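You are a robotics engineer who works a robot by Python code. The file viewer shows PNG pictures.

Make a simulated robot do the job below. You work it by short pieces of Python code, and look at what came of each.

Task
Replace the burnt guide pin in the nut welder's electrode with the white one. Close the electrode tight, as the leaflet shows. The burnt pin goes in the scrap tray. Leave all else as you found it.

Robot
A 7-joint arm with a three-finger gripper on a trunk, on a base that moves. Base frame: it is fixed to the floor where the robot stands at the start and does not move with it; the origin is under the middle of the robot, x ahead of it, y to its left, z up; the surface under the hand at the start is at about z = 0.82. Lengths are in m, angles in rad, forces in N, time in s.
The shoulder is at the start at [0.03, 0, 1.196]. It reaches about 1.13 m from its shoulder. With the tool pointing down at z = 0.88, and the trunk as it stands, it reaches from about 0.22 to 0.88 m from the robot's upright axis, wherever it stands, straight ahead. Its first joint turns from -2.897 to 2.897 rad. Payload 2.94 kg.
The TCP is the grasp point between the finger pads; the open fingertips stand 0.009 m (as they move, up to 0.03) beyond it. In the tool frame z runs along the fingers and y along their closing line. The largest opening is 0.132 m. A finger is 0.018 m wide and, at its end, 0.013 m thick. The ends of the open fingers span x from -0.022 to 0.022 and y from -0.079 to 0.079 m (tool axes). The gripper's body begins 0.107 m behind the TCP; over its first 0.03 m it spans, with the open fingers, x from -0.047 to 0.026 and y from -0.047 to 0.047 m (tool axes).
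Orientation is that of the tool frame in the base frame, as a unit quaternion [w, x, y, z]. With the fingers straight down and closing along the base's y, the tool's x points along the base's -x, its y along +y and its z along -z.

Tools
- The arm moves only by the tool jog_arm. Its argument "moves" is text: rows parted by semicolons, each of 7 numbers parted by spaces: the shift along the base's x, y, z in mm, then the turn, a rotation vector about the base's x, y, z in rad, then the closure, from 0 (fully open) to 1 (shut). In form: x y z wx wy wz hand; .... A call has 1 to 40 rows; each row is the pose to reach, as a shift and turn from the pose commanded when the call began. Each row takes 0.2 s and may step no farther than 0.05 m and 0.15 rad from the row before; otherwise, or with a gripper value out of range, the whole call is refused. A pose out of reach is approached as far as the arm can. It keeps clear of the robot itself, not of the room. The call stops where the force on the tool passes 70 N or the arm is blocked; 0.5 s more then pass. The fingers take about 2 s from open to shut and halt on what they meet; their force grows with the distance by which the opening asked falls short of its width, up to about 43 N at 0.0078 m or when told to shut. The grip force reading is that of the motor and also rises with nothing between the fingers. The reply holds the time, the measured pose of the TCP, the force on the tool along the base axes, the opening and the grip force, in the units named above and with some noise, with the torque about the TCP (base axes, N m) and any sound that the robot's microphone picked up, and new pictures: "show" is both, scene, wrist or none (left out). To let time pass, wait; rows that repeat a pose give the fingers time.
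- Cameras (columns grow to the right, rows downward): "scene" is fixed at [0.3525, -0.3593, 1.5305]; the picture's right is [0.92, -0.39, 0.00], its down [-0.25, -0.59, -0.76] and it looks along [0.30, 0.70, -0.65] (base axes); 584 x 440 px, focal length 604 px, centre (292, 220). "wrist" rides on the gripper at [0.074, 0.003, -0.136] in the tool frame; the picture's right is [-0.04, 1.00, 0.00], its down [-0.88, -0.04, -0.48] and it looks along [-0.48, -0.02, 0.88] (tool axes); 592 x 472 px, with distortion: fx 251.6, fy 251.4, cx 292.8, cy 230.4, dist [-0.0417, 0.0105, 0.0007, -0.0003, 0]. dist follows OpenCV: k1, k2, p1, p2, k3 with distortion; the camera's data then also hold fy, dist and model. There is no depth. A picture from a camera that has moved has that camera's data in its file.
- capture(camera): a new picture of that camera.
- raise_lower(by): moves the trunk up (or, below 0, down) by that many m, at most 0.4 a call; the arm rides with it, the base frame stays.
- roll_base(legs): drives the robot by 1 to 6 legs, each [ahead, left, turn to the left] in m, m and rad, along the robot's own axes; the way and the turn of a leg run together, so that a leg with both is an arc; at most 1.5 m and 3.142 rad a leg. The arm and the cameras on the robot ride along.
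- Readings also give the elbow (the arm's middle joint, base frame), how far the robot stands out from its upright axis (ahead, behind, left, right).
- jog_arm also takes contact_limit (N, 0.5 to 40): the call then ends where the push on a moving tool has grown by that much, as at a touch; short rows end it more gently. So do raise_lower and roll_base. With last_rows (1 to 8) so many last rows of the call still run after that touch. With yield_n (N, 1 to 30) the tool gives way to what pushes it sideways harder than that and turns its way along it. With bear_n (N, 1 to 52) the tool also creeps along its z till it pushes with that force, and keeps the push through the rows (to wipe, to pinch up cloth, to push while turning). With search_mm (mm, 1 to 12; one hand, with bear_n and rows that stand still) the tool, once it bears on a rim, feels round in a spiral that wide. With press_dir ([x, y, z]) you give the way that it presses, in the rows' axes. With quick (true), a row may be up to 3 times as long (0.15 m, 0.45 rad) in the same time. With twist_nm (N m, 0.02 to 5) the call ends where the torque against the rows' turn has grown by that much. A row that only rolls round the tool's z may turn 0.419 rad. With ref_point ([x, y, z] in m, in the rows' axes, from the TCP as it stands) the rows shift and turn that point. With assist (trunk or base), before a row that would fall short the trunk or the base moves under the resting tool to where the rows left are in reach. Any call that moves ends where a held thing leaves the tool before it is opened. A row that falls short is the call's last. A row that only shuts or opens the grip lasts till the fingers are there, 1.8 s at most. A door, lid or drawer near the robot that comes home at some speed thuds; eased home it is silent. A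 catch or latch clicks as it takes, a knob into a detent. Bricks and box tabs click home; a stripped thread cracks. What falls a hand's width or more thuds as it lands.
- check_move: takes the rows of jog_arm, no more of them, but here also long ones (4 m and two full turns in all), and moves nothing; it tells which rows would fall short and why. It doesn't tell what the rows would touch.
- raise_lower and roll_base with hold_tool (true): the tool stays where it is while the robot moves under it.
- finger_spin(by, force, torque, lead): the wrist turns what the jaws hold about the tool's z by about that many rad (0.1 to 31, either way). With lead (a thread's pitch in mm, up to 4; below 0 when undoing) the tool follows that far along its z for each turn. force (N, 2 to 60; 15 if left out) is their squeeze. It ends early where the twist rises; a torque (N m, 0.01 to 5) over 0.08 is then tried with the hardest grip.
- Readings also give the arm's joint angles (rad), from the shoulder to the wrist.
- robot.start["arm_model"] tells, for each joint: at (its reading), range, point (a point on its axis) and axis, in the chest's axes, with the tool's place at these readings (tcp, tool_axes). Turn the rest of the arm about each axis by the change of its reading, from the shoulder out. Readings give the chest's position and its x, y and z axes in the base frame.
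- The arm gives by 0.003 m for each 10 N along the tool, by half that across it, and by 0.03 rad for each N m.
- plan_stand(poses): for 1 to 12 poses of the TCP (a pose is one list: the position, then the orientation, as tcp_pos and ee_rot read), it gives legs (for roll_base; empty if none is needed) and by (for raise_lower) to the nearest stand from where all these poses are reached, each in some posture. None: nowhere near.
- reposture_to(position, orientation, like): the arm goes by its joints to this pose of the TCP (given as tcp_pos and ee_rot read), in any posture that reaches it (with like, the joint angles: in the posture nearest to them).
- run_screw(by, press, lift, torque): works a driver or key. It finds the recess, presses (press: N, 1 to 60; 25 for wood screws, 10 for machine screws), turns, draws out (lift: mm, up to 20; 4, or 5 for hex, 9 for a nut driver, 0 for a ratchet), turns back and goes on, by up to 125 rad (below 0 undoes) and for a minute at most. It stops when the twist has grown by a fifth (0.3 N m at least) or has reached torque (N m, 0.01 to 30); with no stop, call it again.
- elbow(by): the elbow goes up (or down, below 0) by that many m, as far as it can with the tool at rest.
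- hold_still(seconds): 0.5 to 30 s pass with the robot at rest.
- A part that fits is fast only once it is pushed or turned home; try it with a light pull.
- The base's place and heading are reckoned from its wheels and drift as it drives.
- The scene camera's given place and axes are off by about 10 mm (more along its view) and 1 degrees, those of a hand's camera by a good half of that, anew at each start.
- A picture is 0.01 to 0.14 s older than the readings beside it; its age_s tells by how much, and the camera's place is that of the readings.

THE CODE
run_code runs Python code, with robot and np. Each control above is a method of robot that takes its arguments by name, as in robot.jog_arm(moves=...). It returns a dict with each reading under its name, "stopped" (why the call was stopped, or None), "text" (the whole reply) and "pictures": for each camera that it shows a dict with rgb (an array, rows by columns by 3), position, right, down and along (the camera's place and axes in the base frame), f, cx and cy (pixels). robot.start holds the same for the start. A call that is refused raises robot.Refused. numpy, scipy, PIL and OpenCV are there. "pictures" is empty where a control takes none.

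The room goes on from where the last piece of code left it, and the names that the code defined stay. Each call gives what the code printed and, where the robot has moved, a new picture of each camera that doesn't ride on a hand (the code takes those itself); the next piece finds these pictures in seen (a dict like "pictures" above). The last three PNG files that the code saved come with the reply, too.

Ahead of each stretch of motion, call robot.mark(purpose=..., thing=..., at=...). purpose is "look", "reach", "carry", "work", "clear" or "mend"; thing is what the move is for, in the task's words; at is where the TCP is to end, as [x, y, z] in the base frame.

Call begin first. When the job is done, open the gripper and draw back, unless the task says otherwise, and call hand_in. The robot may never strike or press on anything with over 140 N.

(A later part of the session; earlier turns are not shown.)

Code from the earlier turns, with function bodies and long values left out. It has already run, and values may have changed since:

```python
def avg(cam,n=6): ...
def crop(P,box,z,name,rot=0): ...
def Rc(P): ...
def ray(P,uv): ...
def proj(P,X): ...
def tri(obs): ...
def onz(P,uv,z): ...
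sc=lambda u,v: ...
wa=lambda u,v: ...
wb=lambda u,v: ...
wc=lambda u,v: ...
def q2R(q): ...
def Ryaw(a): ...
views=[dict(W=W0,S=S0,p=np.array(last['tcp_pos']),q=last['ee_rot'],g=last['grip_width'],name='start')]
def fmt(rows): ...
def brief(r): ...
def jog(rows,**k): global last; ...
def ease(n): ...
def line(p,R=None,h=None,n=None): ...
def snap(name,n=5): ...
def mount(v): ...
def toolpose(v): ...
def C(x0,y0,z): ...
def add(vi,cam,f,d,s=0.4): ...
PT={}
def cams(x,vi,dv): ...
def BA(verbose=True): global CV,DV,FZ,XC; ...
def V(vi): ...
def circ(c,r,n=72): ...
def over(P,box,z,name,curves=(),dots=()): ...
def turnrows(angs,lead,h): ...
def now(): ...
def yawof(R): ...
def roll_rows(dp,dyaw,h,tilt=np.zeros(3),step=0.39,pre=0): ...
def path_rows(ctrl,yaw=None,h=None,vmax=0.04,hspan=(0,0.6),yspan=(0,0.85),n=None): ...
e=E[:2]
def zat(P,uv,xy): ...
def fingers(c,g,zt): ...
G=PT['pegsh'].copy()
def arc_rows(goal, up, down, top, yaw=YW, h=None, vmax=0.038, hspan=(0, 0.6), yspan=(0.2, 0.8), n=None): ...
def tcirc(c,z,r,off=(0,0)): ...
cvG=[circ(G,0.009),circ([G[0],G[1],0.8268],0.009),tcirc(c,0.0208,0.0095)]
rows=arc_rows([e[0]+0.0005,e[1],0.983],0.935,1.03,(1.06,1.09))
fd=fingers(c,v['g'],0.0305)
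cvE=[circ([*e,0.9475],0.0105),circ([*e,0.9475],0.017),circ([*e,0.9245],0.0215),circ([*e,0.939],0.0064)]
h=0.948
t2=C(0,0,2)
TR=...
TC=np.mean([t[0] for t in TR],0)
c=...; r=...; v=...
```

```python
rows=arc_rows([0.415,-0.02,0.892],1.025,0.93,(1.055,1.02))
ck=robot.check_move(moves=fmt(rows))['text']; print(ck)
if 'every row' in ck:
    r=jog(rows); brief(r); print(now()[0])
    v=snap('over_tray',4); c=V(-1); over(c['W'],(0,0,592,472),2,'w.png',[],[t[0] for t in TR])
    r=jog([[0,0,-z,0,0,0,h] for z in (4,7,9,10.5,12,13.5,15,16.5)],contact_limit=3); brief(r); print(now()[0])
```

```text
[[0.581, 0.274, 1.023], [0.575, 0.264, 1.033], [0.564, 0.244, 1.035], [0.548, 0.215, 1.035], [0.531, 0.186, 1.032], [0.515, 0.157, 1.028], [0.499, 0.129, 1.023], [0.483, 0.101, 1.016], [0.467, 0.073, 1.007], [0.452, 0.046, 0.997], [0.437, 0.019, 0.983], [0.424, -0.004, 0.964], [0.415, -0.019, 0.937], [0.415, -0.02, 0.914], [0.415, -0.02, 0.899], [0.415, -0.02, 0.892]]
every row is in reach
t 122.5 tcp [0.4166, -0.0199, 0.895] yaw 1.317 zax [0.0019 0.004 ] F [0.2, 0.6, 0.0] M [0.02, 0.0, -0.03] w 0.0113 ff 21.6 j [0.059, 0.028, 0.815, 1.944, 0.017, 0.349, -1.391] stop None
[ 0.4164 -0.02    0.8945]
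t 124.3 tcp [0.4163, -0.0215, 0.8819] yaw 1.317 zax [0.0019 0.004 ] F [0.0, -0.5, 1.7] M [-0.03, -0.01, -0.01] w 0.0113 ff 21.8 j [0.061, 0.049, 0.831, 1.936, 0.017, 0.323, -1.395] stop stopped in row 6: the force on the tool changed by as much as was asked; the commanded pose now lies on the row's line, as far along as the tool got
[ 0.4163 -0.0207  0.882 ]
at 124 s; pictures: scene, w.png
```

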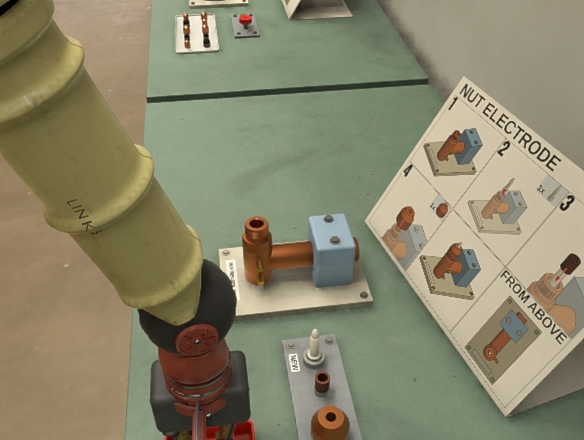

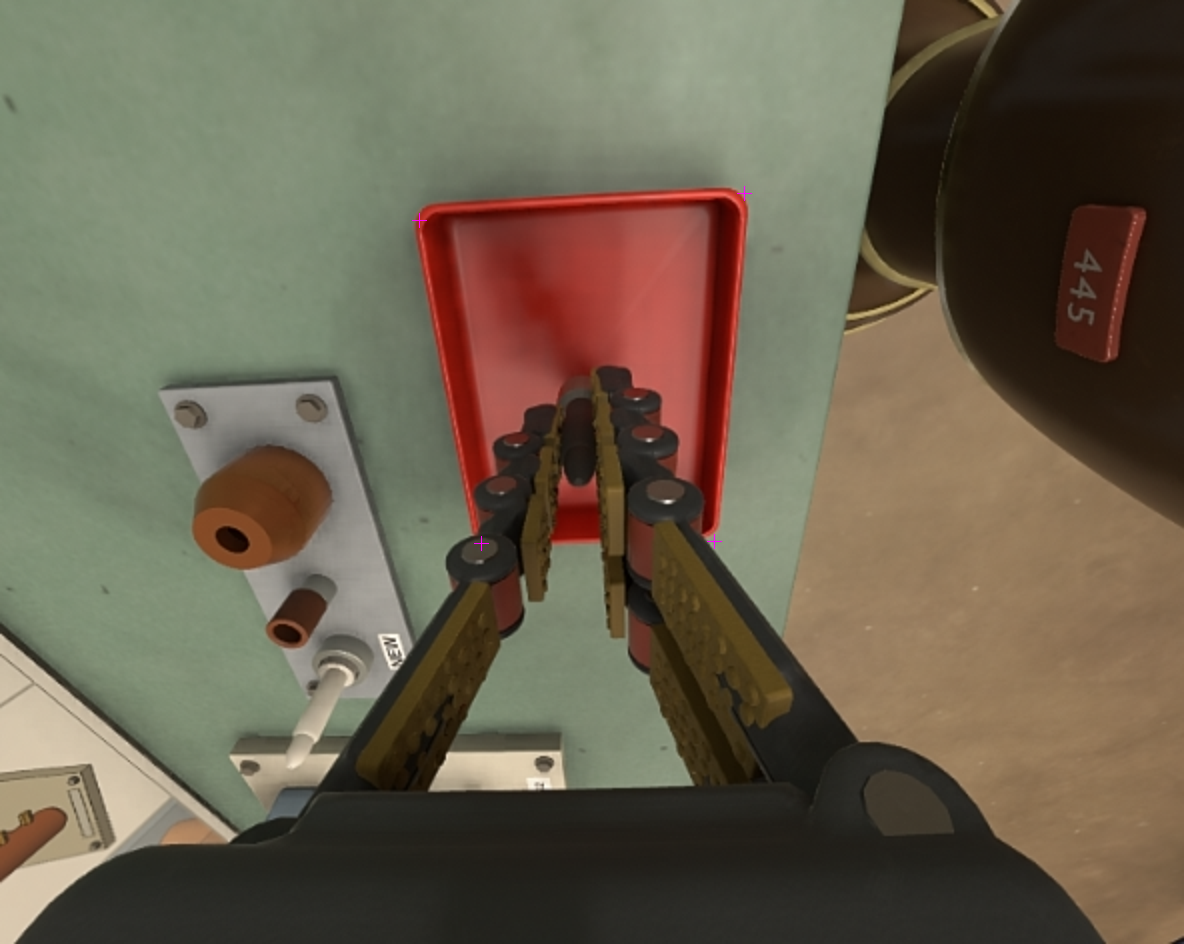

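```python
robot.mark(purpose='clear',thing='burnt guide pin',at=[0.416,-0.021,0.94])
r=jog([[0,0,0,0,0,0,0.745]]); brief(r)
v=snap('oldpin_released',4); crop(v['W'],(200,80,390,290),4,'a.png')
N=(PT['holder']+PT['newtip'])/2
robot.mark(purpose='reach',thing='white guide pin',at=[N[0],N[1],0.887])
rows=arc_rows([N[0]+0.0006,N[1],0.8875],0.932,0.935,(0.99,0.99))
r=jog(rows); brief(r); print(now()[0])
v=snap('at_newpin',8); c=V(-1); fd=fingers(c,v['g'],0.0305)
cvN=[circ(PT['holder'],0.0155),circ([*N[:2],0.843],0.0097),circ([*N[:2],0.843],0.0064)]
over(c['W'],(225,150,355,280),9,'w.png',cvN,fd+[PT['newtip']]); over(c['S'],(275,300,360,400),10,'s.png',cvN,fd); print(c['p'])
```

```text
t 125.2 tcp [0.4159, -0.0213, 0.8814] yaw 1.317 zax [0.0004 0.0028] F [0.1, 0.7, -0.4] M [-0.01, 0.0, 0.01] w 0.0332 ff 0.1 j [0.059, 0.049, 0.831, 1.936, 0.016, 0.323, -1.391] stop None
[[0.416, -0.021, 0.89], [0.416, -0.021, 0.906], [0.416, -0.021, 0.928], [0.428, -0.013, 0.955], [0.453, 0.003, 0.968], [0.479, 0.02, 0.974], [0.506, 0.037, 0.976], [0.533, 0.055, 0.974], [0.56, 0.072, 0.969], [0.585, 0.088, 0.957], [0.598, 0.096, 0.931], [0.598, 0.096, 0.908], [0.598, 0.096, 0.894], [0.598, 0.096, 0.888]]
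t 128.5 tcp [0.5985, 0.0955, 0.8878] yaw 1.317 zax [0.0004 0.0028] F [0.0, -0.1, 0.2] M [0.02, -0.01, 0.0] w 0.0332 ff 0.2 j [-0.164, 0.403, 0.644, 1.494, 0.007, 0.595, -1.159] stop None
[0.5994 0.0961 0.8883]
[0.6003 0.0967 0.8887]
at 128 s; pictures: scene, a.png, w.png, s.png
```

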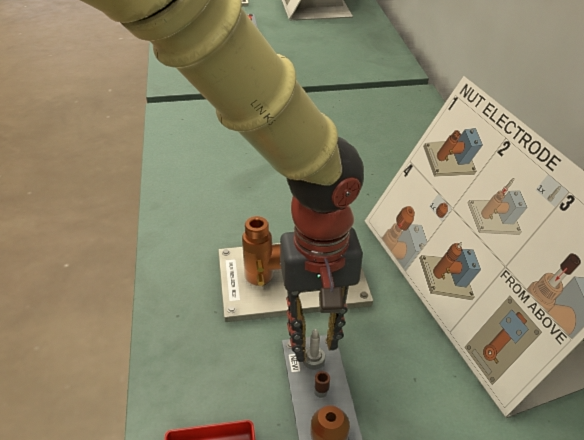

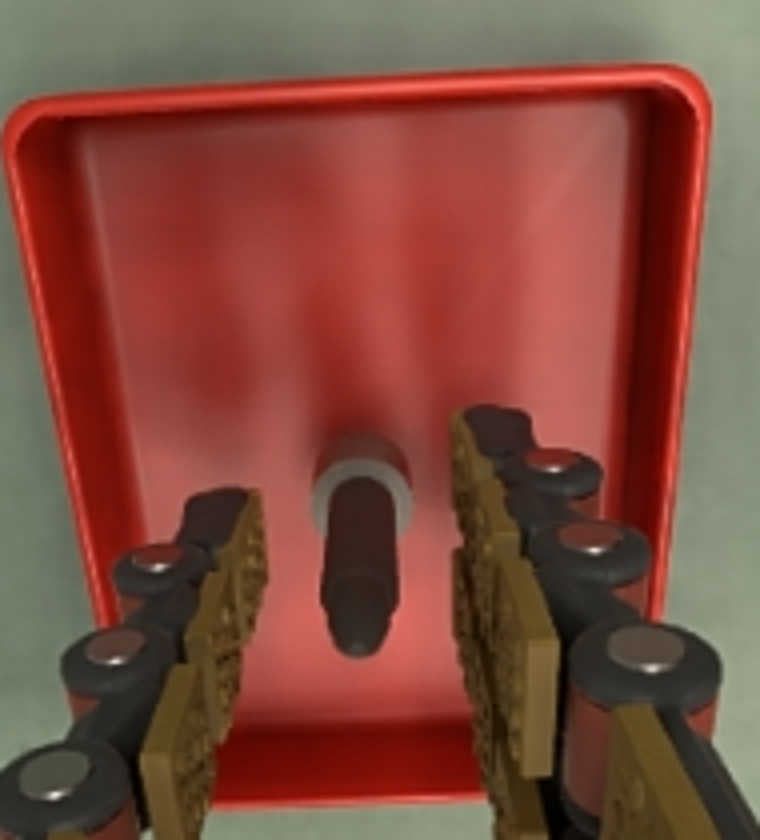

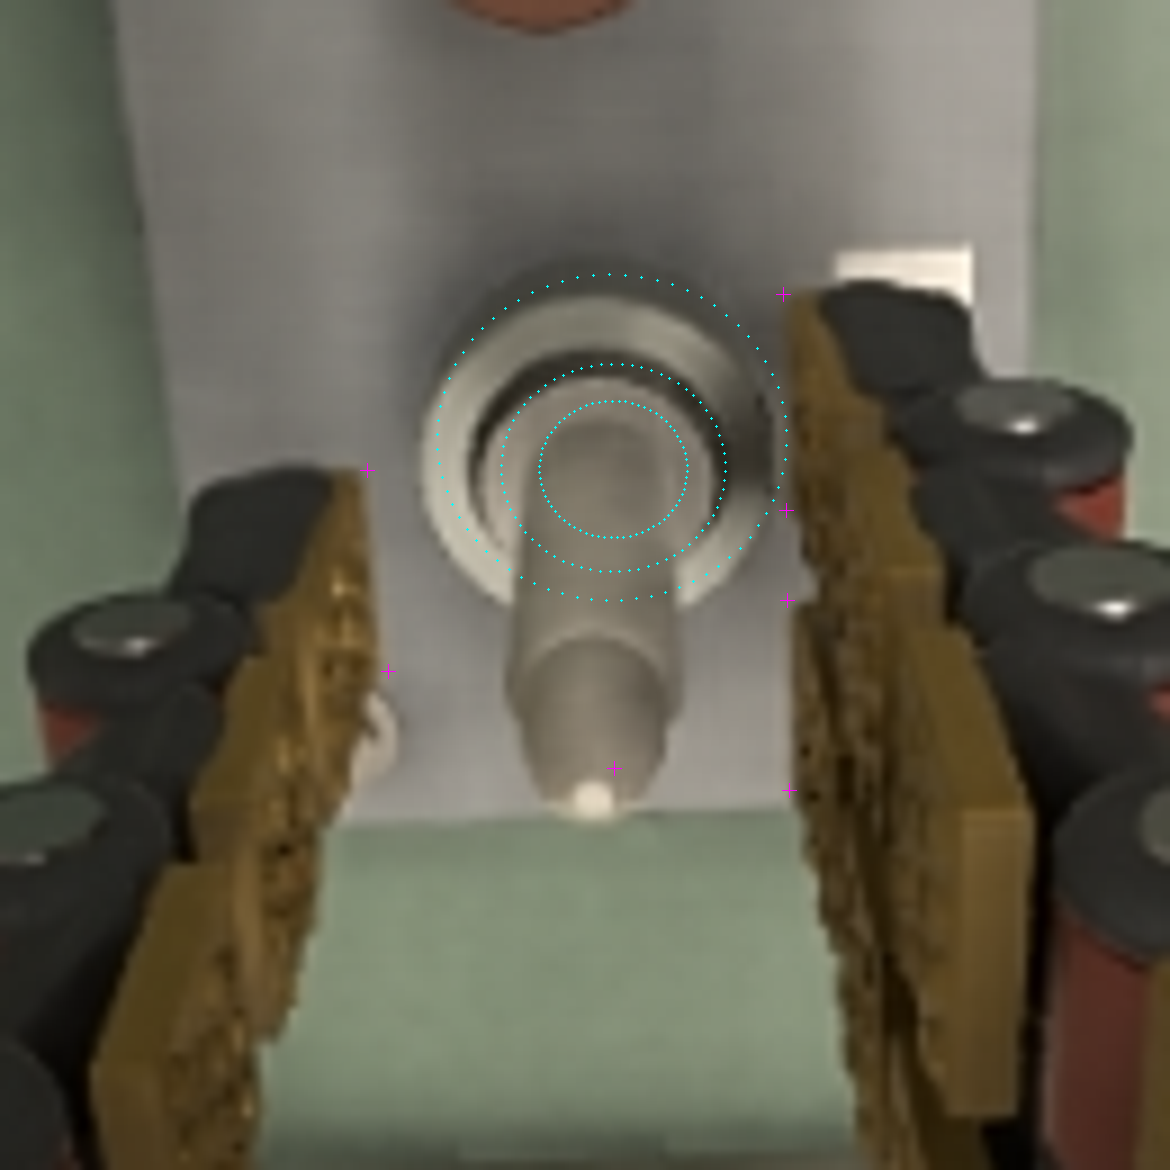

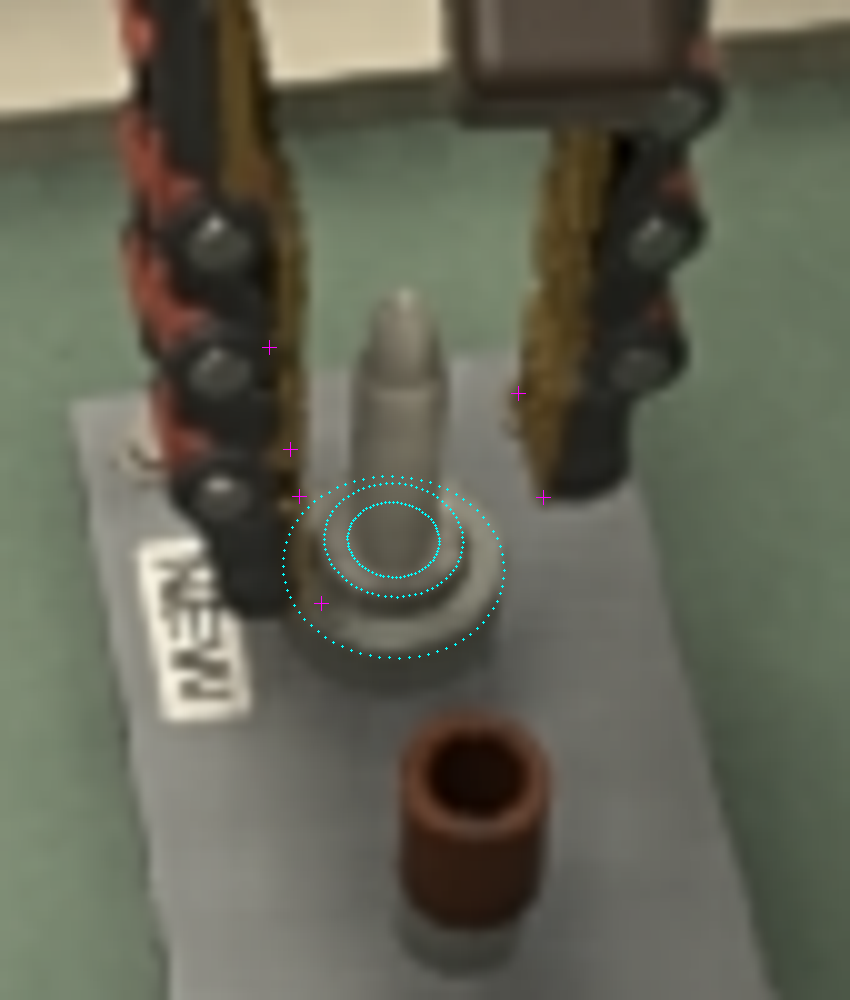

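```python
h=0.948
r=jog([[-0.8,0.2,-0.3,0,0,0,0.8],[-0.8,0.2,-0.3,0,0,0,h]]); brief(r); NEWP=now()[0]; print(NEWP)
if 0.009<r['grip_width']<0.014:
    robot.mark(purpose='carry',thing='white guide pin',at=[e[0],e[1],0.983])
    r=jog([[0,0,z,0,0,0,h] for z in (3,8,13)],contact_limit=10); brief(r)
    if not r['stopped']:
        rows=arc_rows([e[0]+0.0006,e[1]-0.0002,1.017],0.925,1.035,(1.05,1.10))
        r=jog(rows); brief(r); print(now()[0])
        v=snap('newpin_over',8); c=V(-1); print(c['p'])
        over(c['W'],(225,150,355,280),8,'w.png',cvE[:2]+[tcirc(c,0.060,0.0097)]); over(c['S'],(220,165,295,260),11,'s.png',[tcirc(c,0.060,0.0097)])
print([(i,v['name']) for i,v in enumerate(views)])
```

```text
t 130.4 tcp [0.5985, 0.0959, 0.8866] yaw 1.317 zax [-0.0024  0.0032] F [-0.1, -1.0, -0.5] M [-0.03, 0.01, 0.01] w 0.0114 ff 21.6 j [-0.164, 0.405, 0.644, 1.492, 0.003, 0.597, -1.154] stop None
[0.5972 0.0965 0.8866]
t 131.4 tcp [0.5968, 0.0976, 0.9005] yaw 1.317 zax [-0.0024  0.0032] F [-0.7, 0.2, 0.3] M [-0.02, -0.02, -0.04] w 0.0114 ff 22.4 j [-0.168, 0.384, 0.635, 1.503, 0.002, 0.616, -1.15] stop None
[[0.597, 0.098, 0.909], [0.597, 0.098, 0.925], [0.597, 0.1, 0.947], [0.596, 0.109, 0.977], [0.594, 0.126, 1.004], [0.593, 0.148, 1.027], [0.59, 0.174, 1.045], [0.588, 0.203, 1.058], [0.585, 0.234, 1.063], [0.583, 0.264, 1.056], [0.582, 0.274, 1.038], [0.582, 0.274, 1.023], [0.582, 0.274, 1.017]]
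t 134.4 tcp [0.5821, 0.2719, 1.0166] yaw 1.317 zax [ 0.0024 -0.0032] F [-0.1, 0.4, -0.4] M [0.0, -0.02, -0.03] w 0.0114 ff 22.5 j [-0.457, 0.332, 0.511, 1.435, -0.003, 0.859, -0.857] stop None
[0.5819 0.2725 1.0165]
[0.5817 0.2731 1.0165]
[(0, 'start'), (1, 'above_cap'), (2, 'at_cap'), (3, 'cap_grip'), (4, 'cap_turn1'), (5, 'cap_spin'), (6, 'cap_stroke'), (7, 'cap_up'), (8, 'cap_over_plate'), (9, 'cap_down'), (10, 'cap_released'), (11, 'at_sleeve'), (12, 'sleeve_grip'), (13, 'sleeve_lift'), (14, 'over_peg'), (15, 'on_peg'), (16, 'sleeve_released'), (17, 'at_oldpin'), (18, 'oldpin_grip'), (19, 'oldpin_lift'), (20, 'over_tray'), (21, 'oldpin_released'), (22, 'at_newpin'), (23, 'newpin_over')]
at 134 s; pictures: scene, w.png, s.png
```

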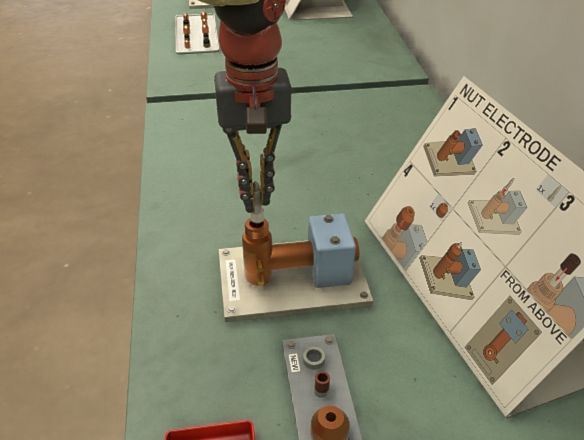

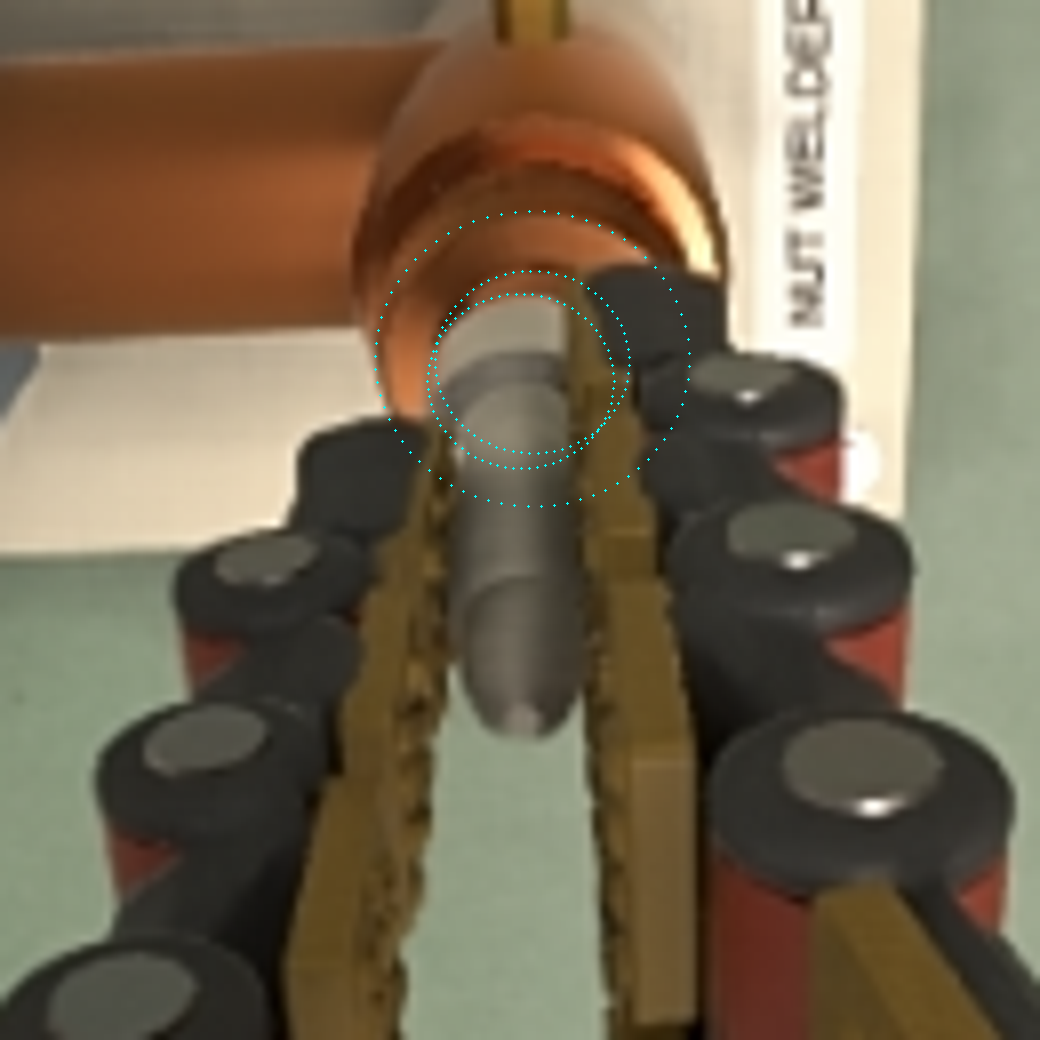

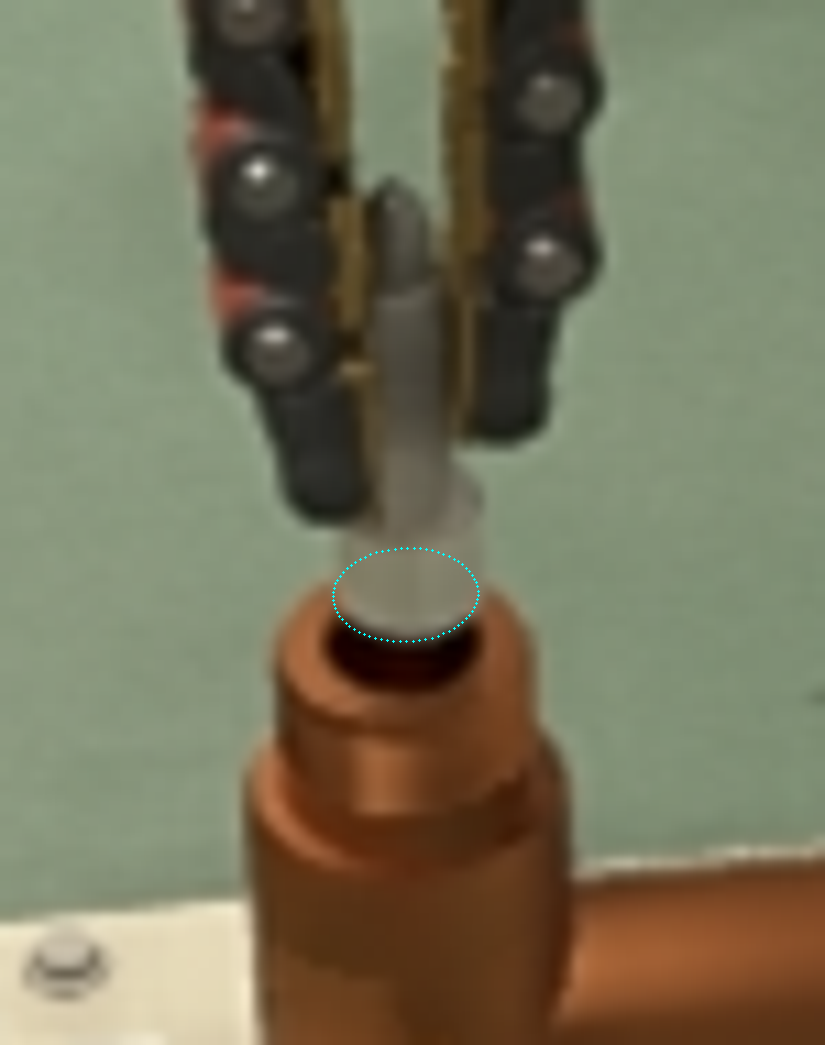

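```python
r=jog([[-0.9,1.5,-z,0,0,0,h] for z in (3,6,8.5,11,14,18,22,26,29,31,32.5,34,35.5)],contact_limit=4); brief(r); print(now()[0])
v=snap('newpin_in',8); c=V(-1); print(c['p'])
over(c['W'],(225,150,355,280),7,'w.png',cvE[:2]); over(c['S'],(220,175,295,260),11,'s.png',[],[PT['tip']])
```

```text
t 137.8 tcp [0.5821, 0.2751, 0.9825] yaw 1.317 zax [-0.0032 -0.0024] F [-2.9, -0.6, 0.3] M [-0.07, 0.17, 0.0] w 0.0114 ff 22.6 j [-0.461, 0.372, 0.534, 1.424, -0.002, 0.808, -0.855] stop stopped in row 13: the force on the tool changed by as much as was asked; the commanded pose now lies on the row's line, as far along as the tool got
[0.5822 0.2746 0.9823]
[0.5822 0.2741 0.9822]
at 138 s; pictures: scene, w.png, s.png
```

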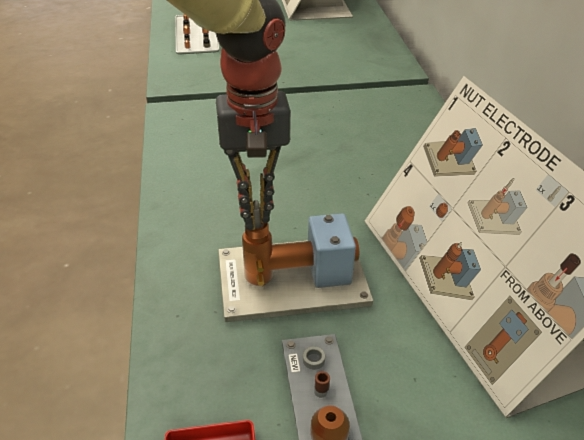

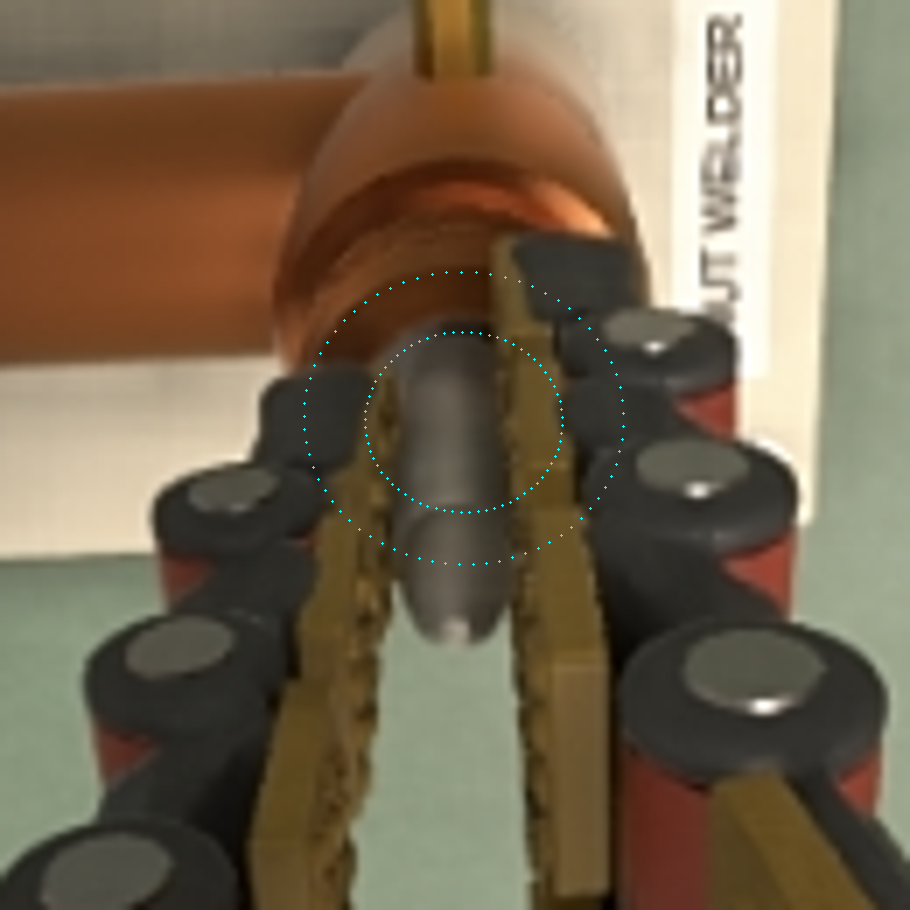

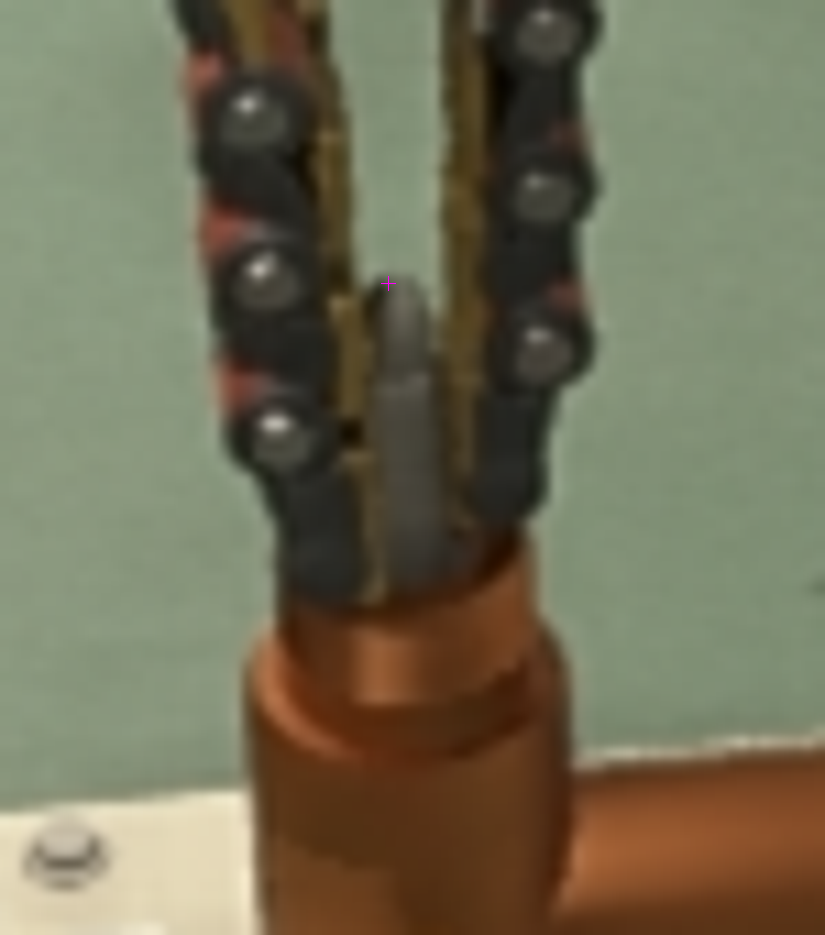

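```python
robot.mark(purpose='clear',thing='white guide pin',at=[e[0],e[1],1.04])
r=jog([[-0.6,0,0,0,0,0,h],[-0.6,0,0,0,0,0,0.745]]); brief(r)
v=snap('newpin_released',8); c=V(-1); over(c['W'],(225,150,355,280),6,'a.png',cvE[:2],[PT['tip']])
robot.mark(purpose='reach',thing='insulating sleeve',at=[G[0],G[1],0.880])
rows=arc_rows([G[0]+0.0005,G[1]-0.0005,0.8795],1.032,0.93,(1.08,1.05))
r=jog(rows); brief(r); print(now()[0])
v=snap('at_sleeve2',8); c=V(-1); print(c['p']); fd=fingers(c,v['g'],0.0305)
over(c['W'],(245,150,335,270),10,'w.png',[tcirc(c,0.0208,0.0097,(-0.0004,0.0005))]); over(c['S'],(235,190,280,255),14,'s.png',[],[PT['tip']])
```

```text
t 138.9 tcp [0.5815, 0.273, 0.9819] yaw 1.317 zax [ 0.0049 -0.0063] F [0.2, -0.8, -0.9] M [-0.02, 0.0, -0.01] w 0.0331 ff 0.1 j [-0.463, 0.367, 0.538, 1.431, -0.01, 0.799, -0.846] stop None
[[0.582, 0.274, 0.99], [0.582, 0.274, 1.007], [0.582, 0.274, 1.03], [0.582, 0.251, 1.051], [0.582, 0.217, 1.054], [0.583, 0.184, 1.05], [0.583, 0.151, 1.041], [0.584, 0.12, 1.029], [0.584, 0.091, 1.011], [0.584, 0.066, 0.988], [0.585, 0.05, 0.959], [0.585, 0.045, 0.925], [0.585, 0.045, 0.902], [0.585, 0.045, 0.886], [0.585, 0.045, 0.88]]
t 142.4 tcp [0.5836, 0.0474, 0.879] yaw 1.317 zax [0. 0.] F [1.1, -1.3, -0.9] M [0.0, -0.02, 0.0] w 0.0331 ff 0.1 j [-0.082, 0.374, 0.672, 1.541, 0.0, 0.552, -1.236] stop None
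[0.5833 0.0475 0.8785]
[0.5829 0.0476 0.8779]
at 142 s; pictures: scene, a.png, w.png, s.png
```

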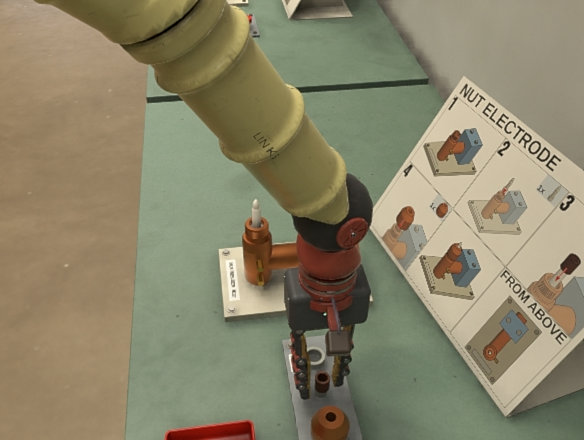

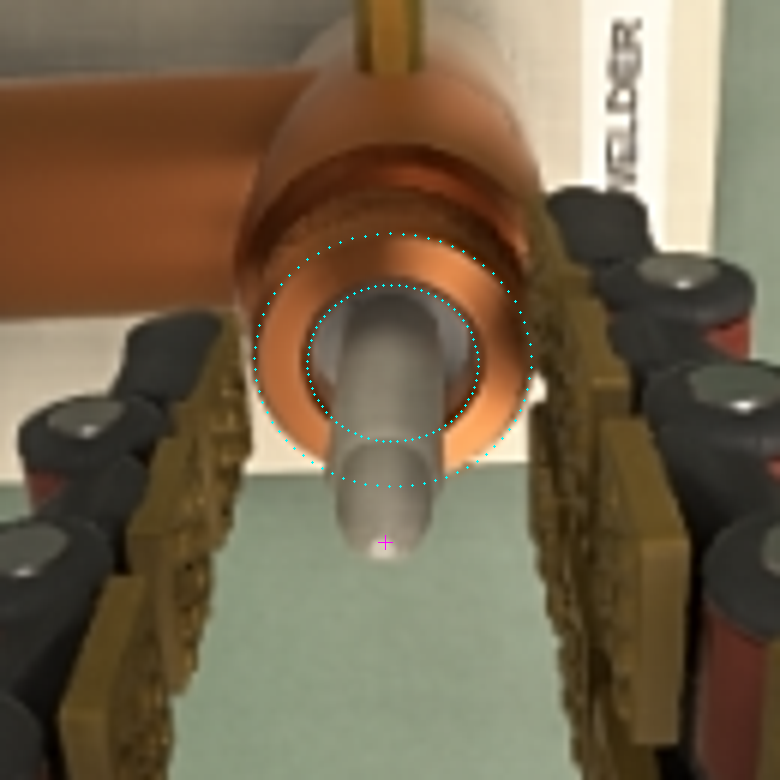

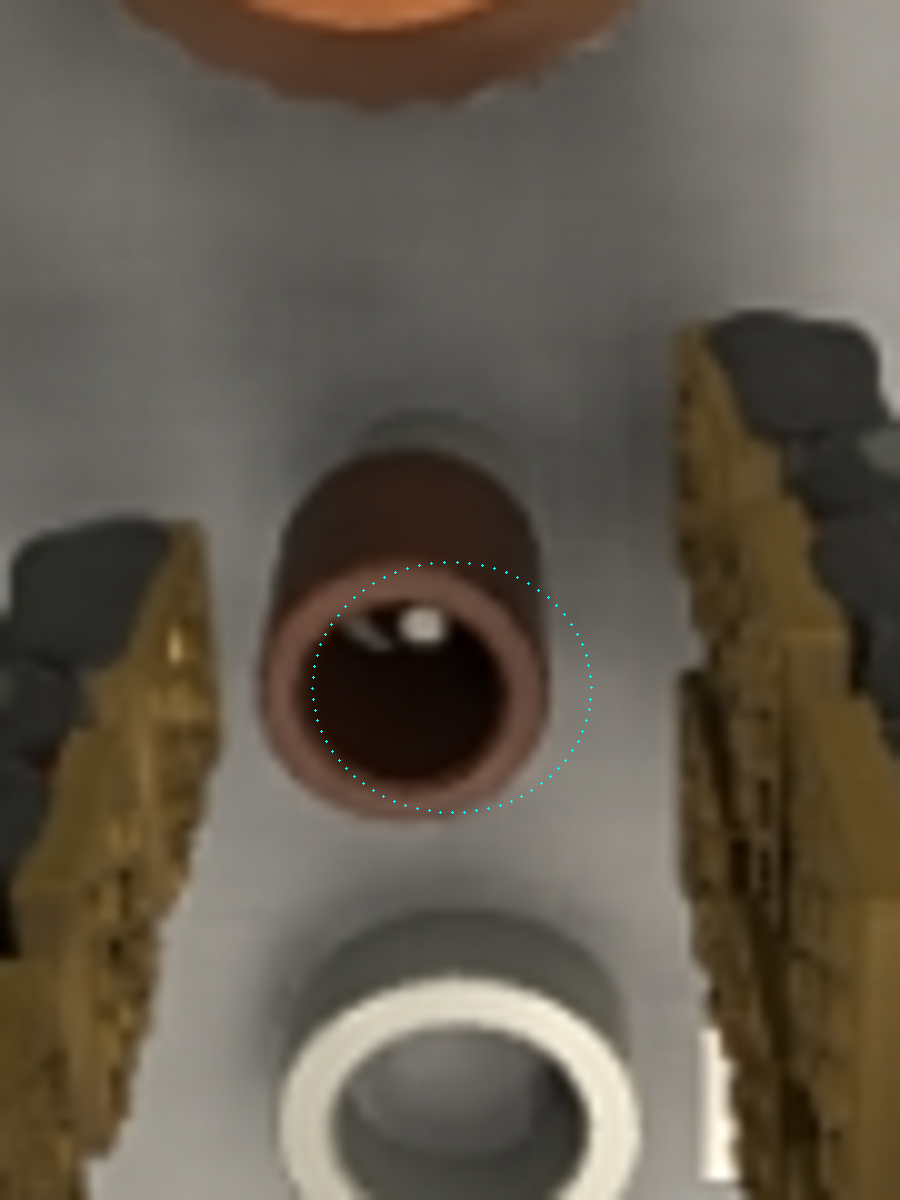

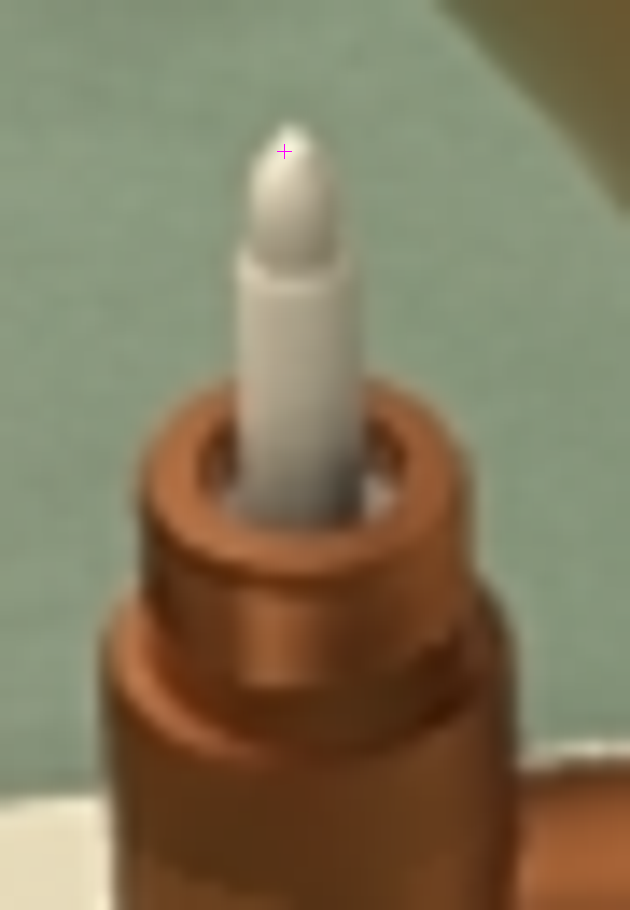

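```python
h=0.895
d=[2.6,-1.6,1.4]
r=jog([[*d,0,0,0,0.745],[*d,0,0,0,h]]); brief(r); print(now()[0])
if 0.016<r['grip_width']<0.021:
    robot.mark(purpose='carry',thing='insulating sleeve',at=[e[0],e[1],0.9803])
    r=jog([[0,0,z,0,0,0,h] for z in (3,8,12)],contact_limit=10); brief(r)
    if not r['stopped']:
        rows=arc_rows([e[0],e[1]+0.0008,1.040],0.925,1.058,(1.07,1.12))
        r=jog(rows); brief(r); print(now()[0])
        v=snap('sleeve_over',8); c=V(-1); print(c['p'])
        cs=[tcirc(c,0.0208,0.0097,(-0.0004,0.0005)),tcirc(c,0.0415,0.0097,(-0.0004,0.0005))]
        over(c['W'],(245,150,335,270),10,'w.png',cvE[:3]+cs); over(c['S'],(225,165,285,255),14,'s.png',cs,[PT['tip']])
```

```text
t 143.8 tcp [0.5859, 0.044, 0.8809] yaw 1.317 zax [-0.0021  0.006 ] F [-1.3, -0.3, 1.8] M [-0.02, 0.05, -0.03] w 0.019 ff 25.2 j [-0.075, 0.377, 0.668, 1.532, 0.01, 0.559, -1.251] stop None
[0.5858 0.0442 0.8811]
t 144.8 tcp [0.586, 0.0422, 0.892] yaw 1.317 zax [-0.0009  0.0044] F [0.0, 0.2, -0.5] M [0.0, -0.02, -0.01] w 0.019 ff 25.1 j [-0.073, 0.36, 0.66, 1.539, 0.01, 0.576, -1.253] stop None
[[0.587, 0.043, 0.901], [0.587, 0.043, 0.919], [0.587, 0.044, 0.943], [0.586, 0.053, 0.977], [0.586, 0.072, 1.007], [0.585, 0.096, 1.032], [0.585, 0.124, 1.052], [0.584, 0.156, 1.068], [0.583, 0.189, 1.079], [0.582, 0.224, 1.084], [0.582, 0.258, 1.08], [0.581, 0.275, 1.063], [0.581, 0.275, 1.047], [0.581, 0.275, 1.04]]
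t 148.0 tcp [0.5808, 0.2759, 1.0395] yaw 1.320 zax [ 0.0012 -0.0016] F [0.4, -0.6, -0.3] M [0.04, 0.02, 0.03] w 0.019 ff 25.1 j [-0.464, 0.316, 0.49, 1.429, -0.003, 0.902, -0.852] stop None
[0.5821 0.2767 1.0393]
[0.5833 0.2775 1.039 ]
at 148 s; pictures: scene, w.png, s.png
```

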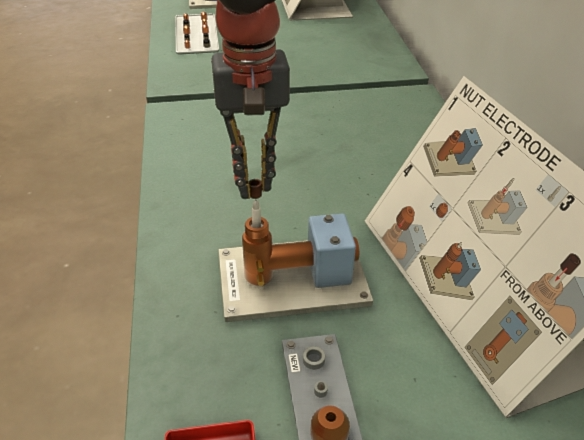

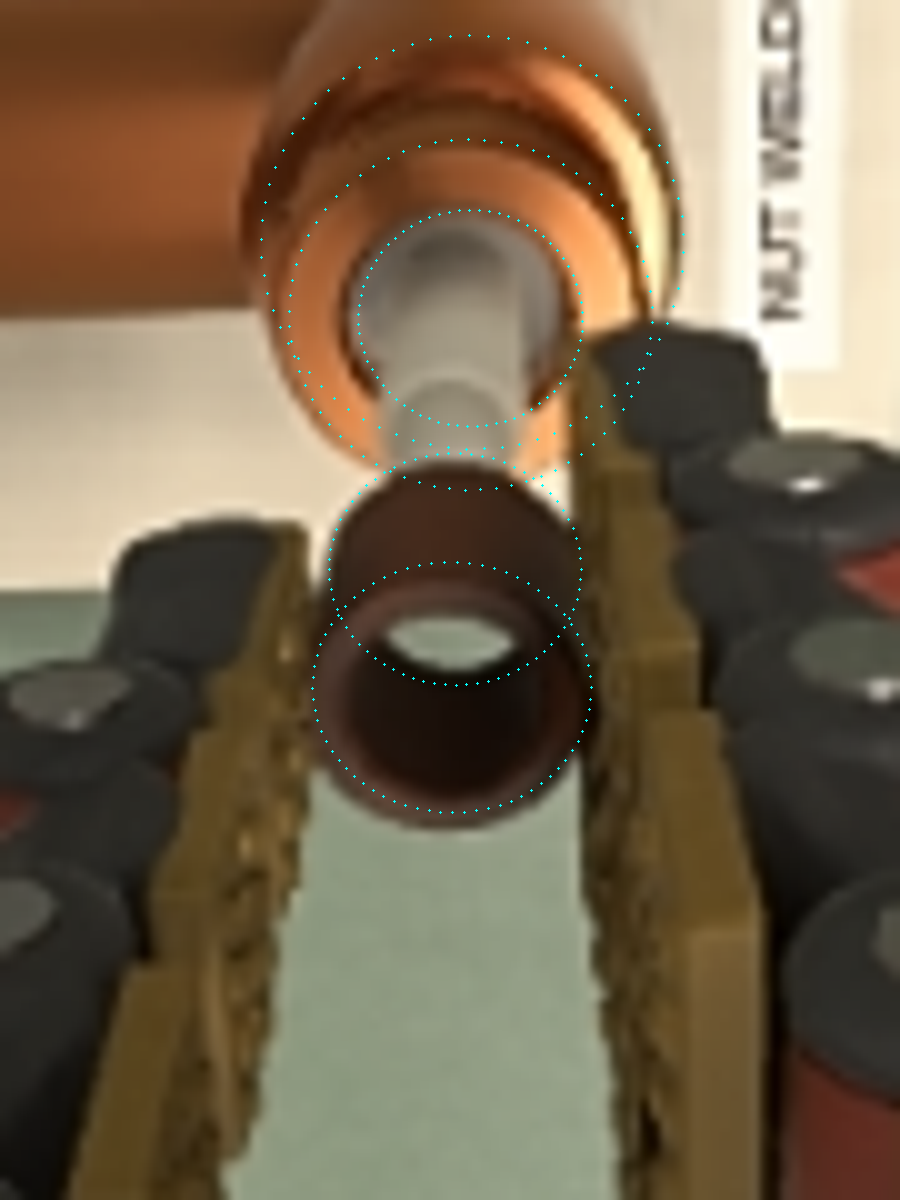

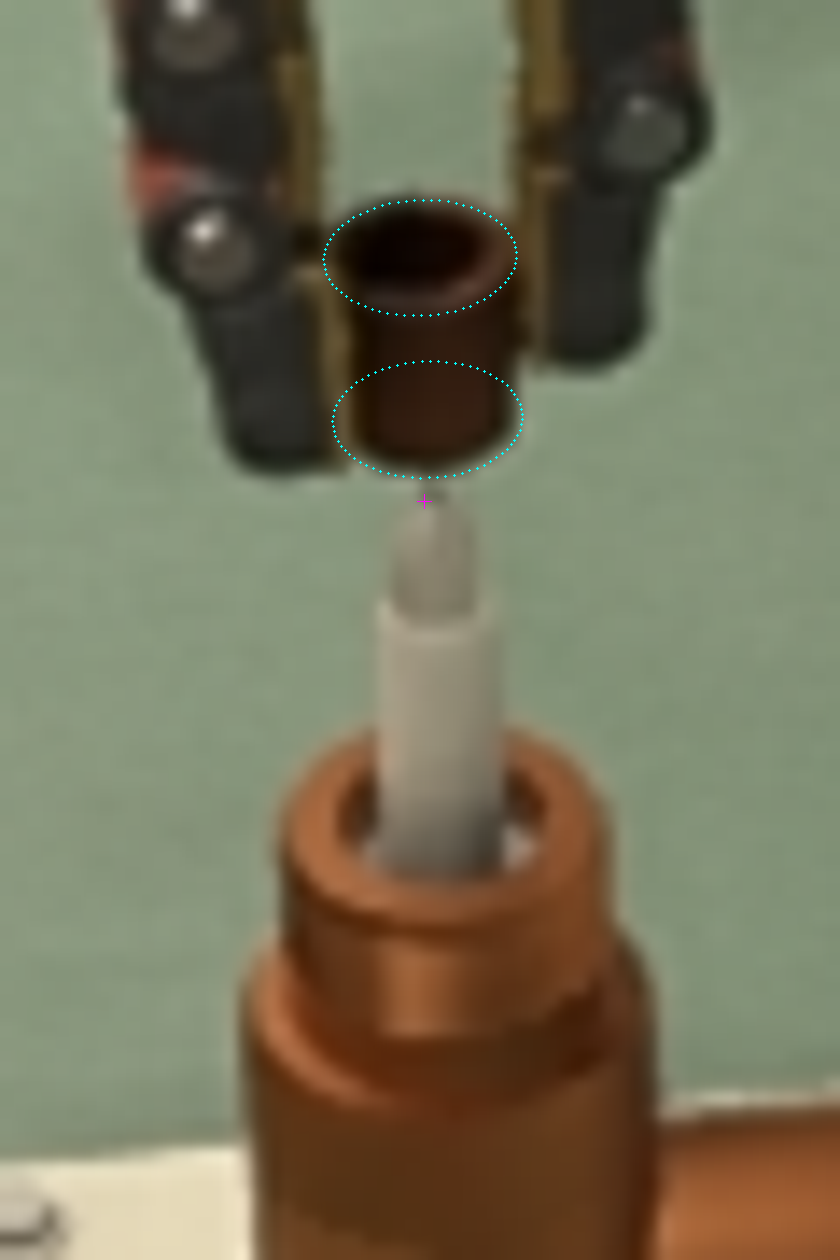

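```python
f=C(245,150,10); c=V(-1); print(c['p'])
nk=onz(c['W'],f(457,321),0.9475); sl=onz(c['W'],f(452,702),c['p'][2]-0.0212); print(nk,sl,(nk-sl)*1000)
# reference: the same measure when the sleeve was on the old pin
c2=V(13); f2=C(225,150,7)
nk2=onz(c2['W'],f2(450,345),0.9475); sl2=onz(c2['W'],f2(453,484),c2['p'][2]-0.0208); print(nk2,sl2,(nk2-sl2)*1000)
over(c['W'],(255,150,325,240),14,'w.png',[circ(nk,0.0112),circ(nk,0.017),circ(sl,0.0097),circ(sl,0.007)])
over(c2['W'],(255,160,325,250),14,'a.png',[circ(nk2,0.0112),circ(nk2,0.017),circ(sl2,0.0097),circ(sl2,0.007)])
```

```text
[0.5833 0.2775 1.039 ]
[0.5824 0.2742 0.9475] [0.5833 0.279  1.0178] [ -0.9409  -4.8489 -70.3071]
[0.5797 0.273  0.9475] [0.5796 0.2754 0.9788] [  0.168   -2.3623 -31.3121]
at 148 s; pictures: w.png, a.png
```

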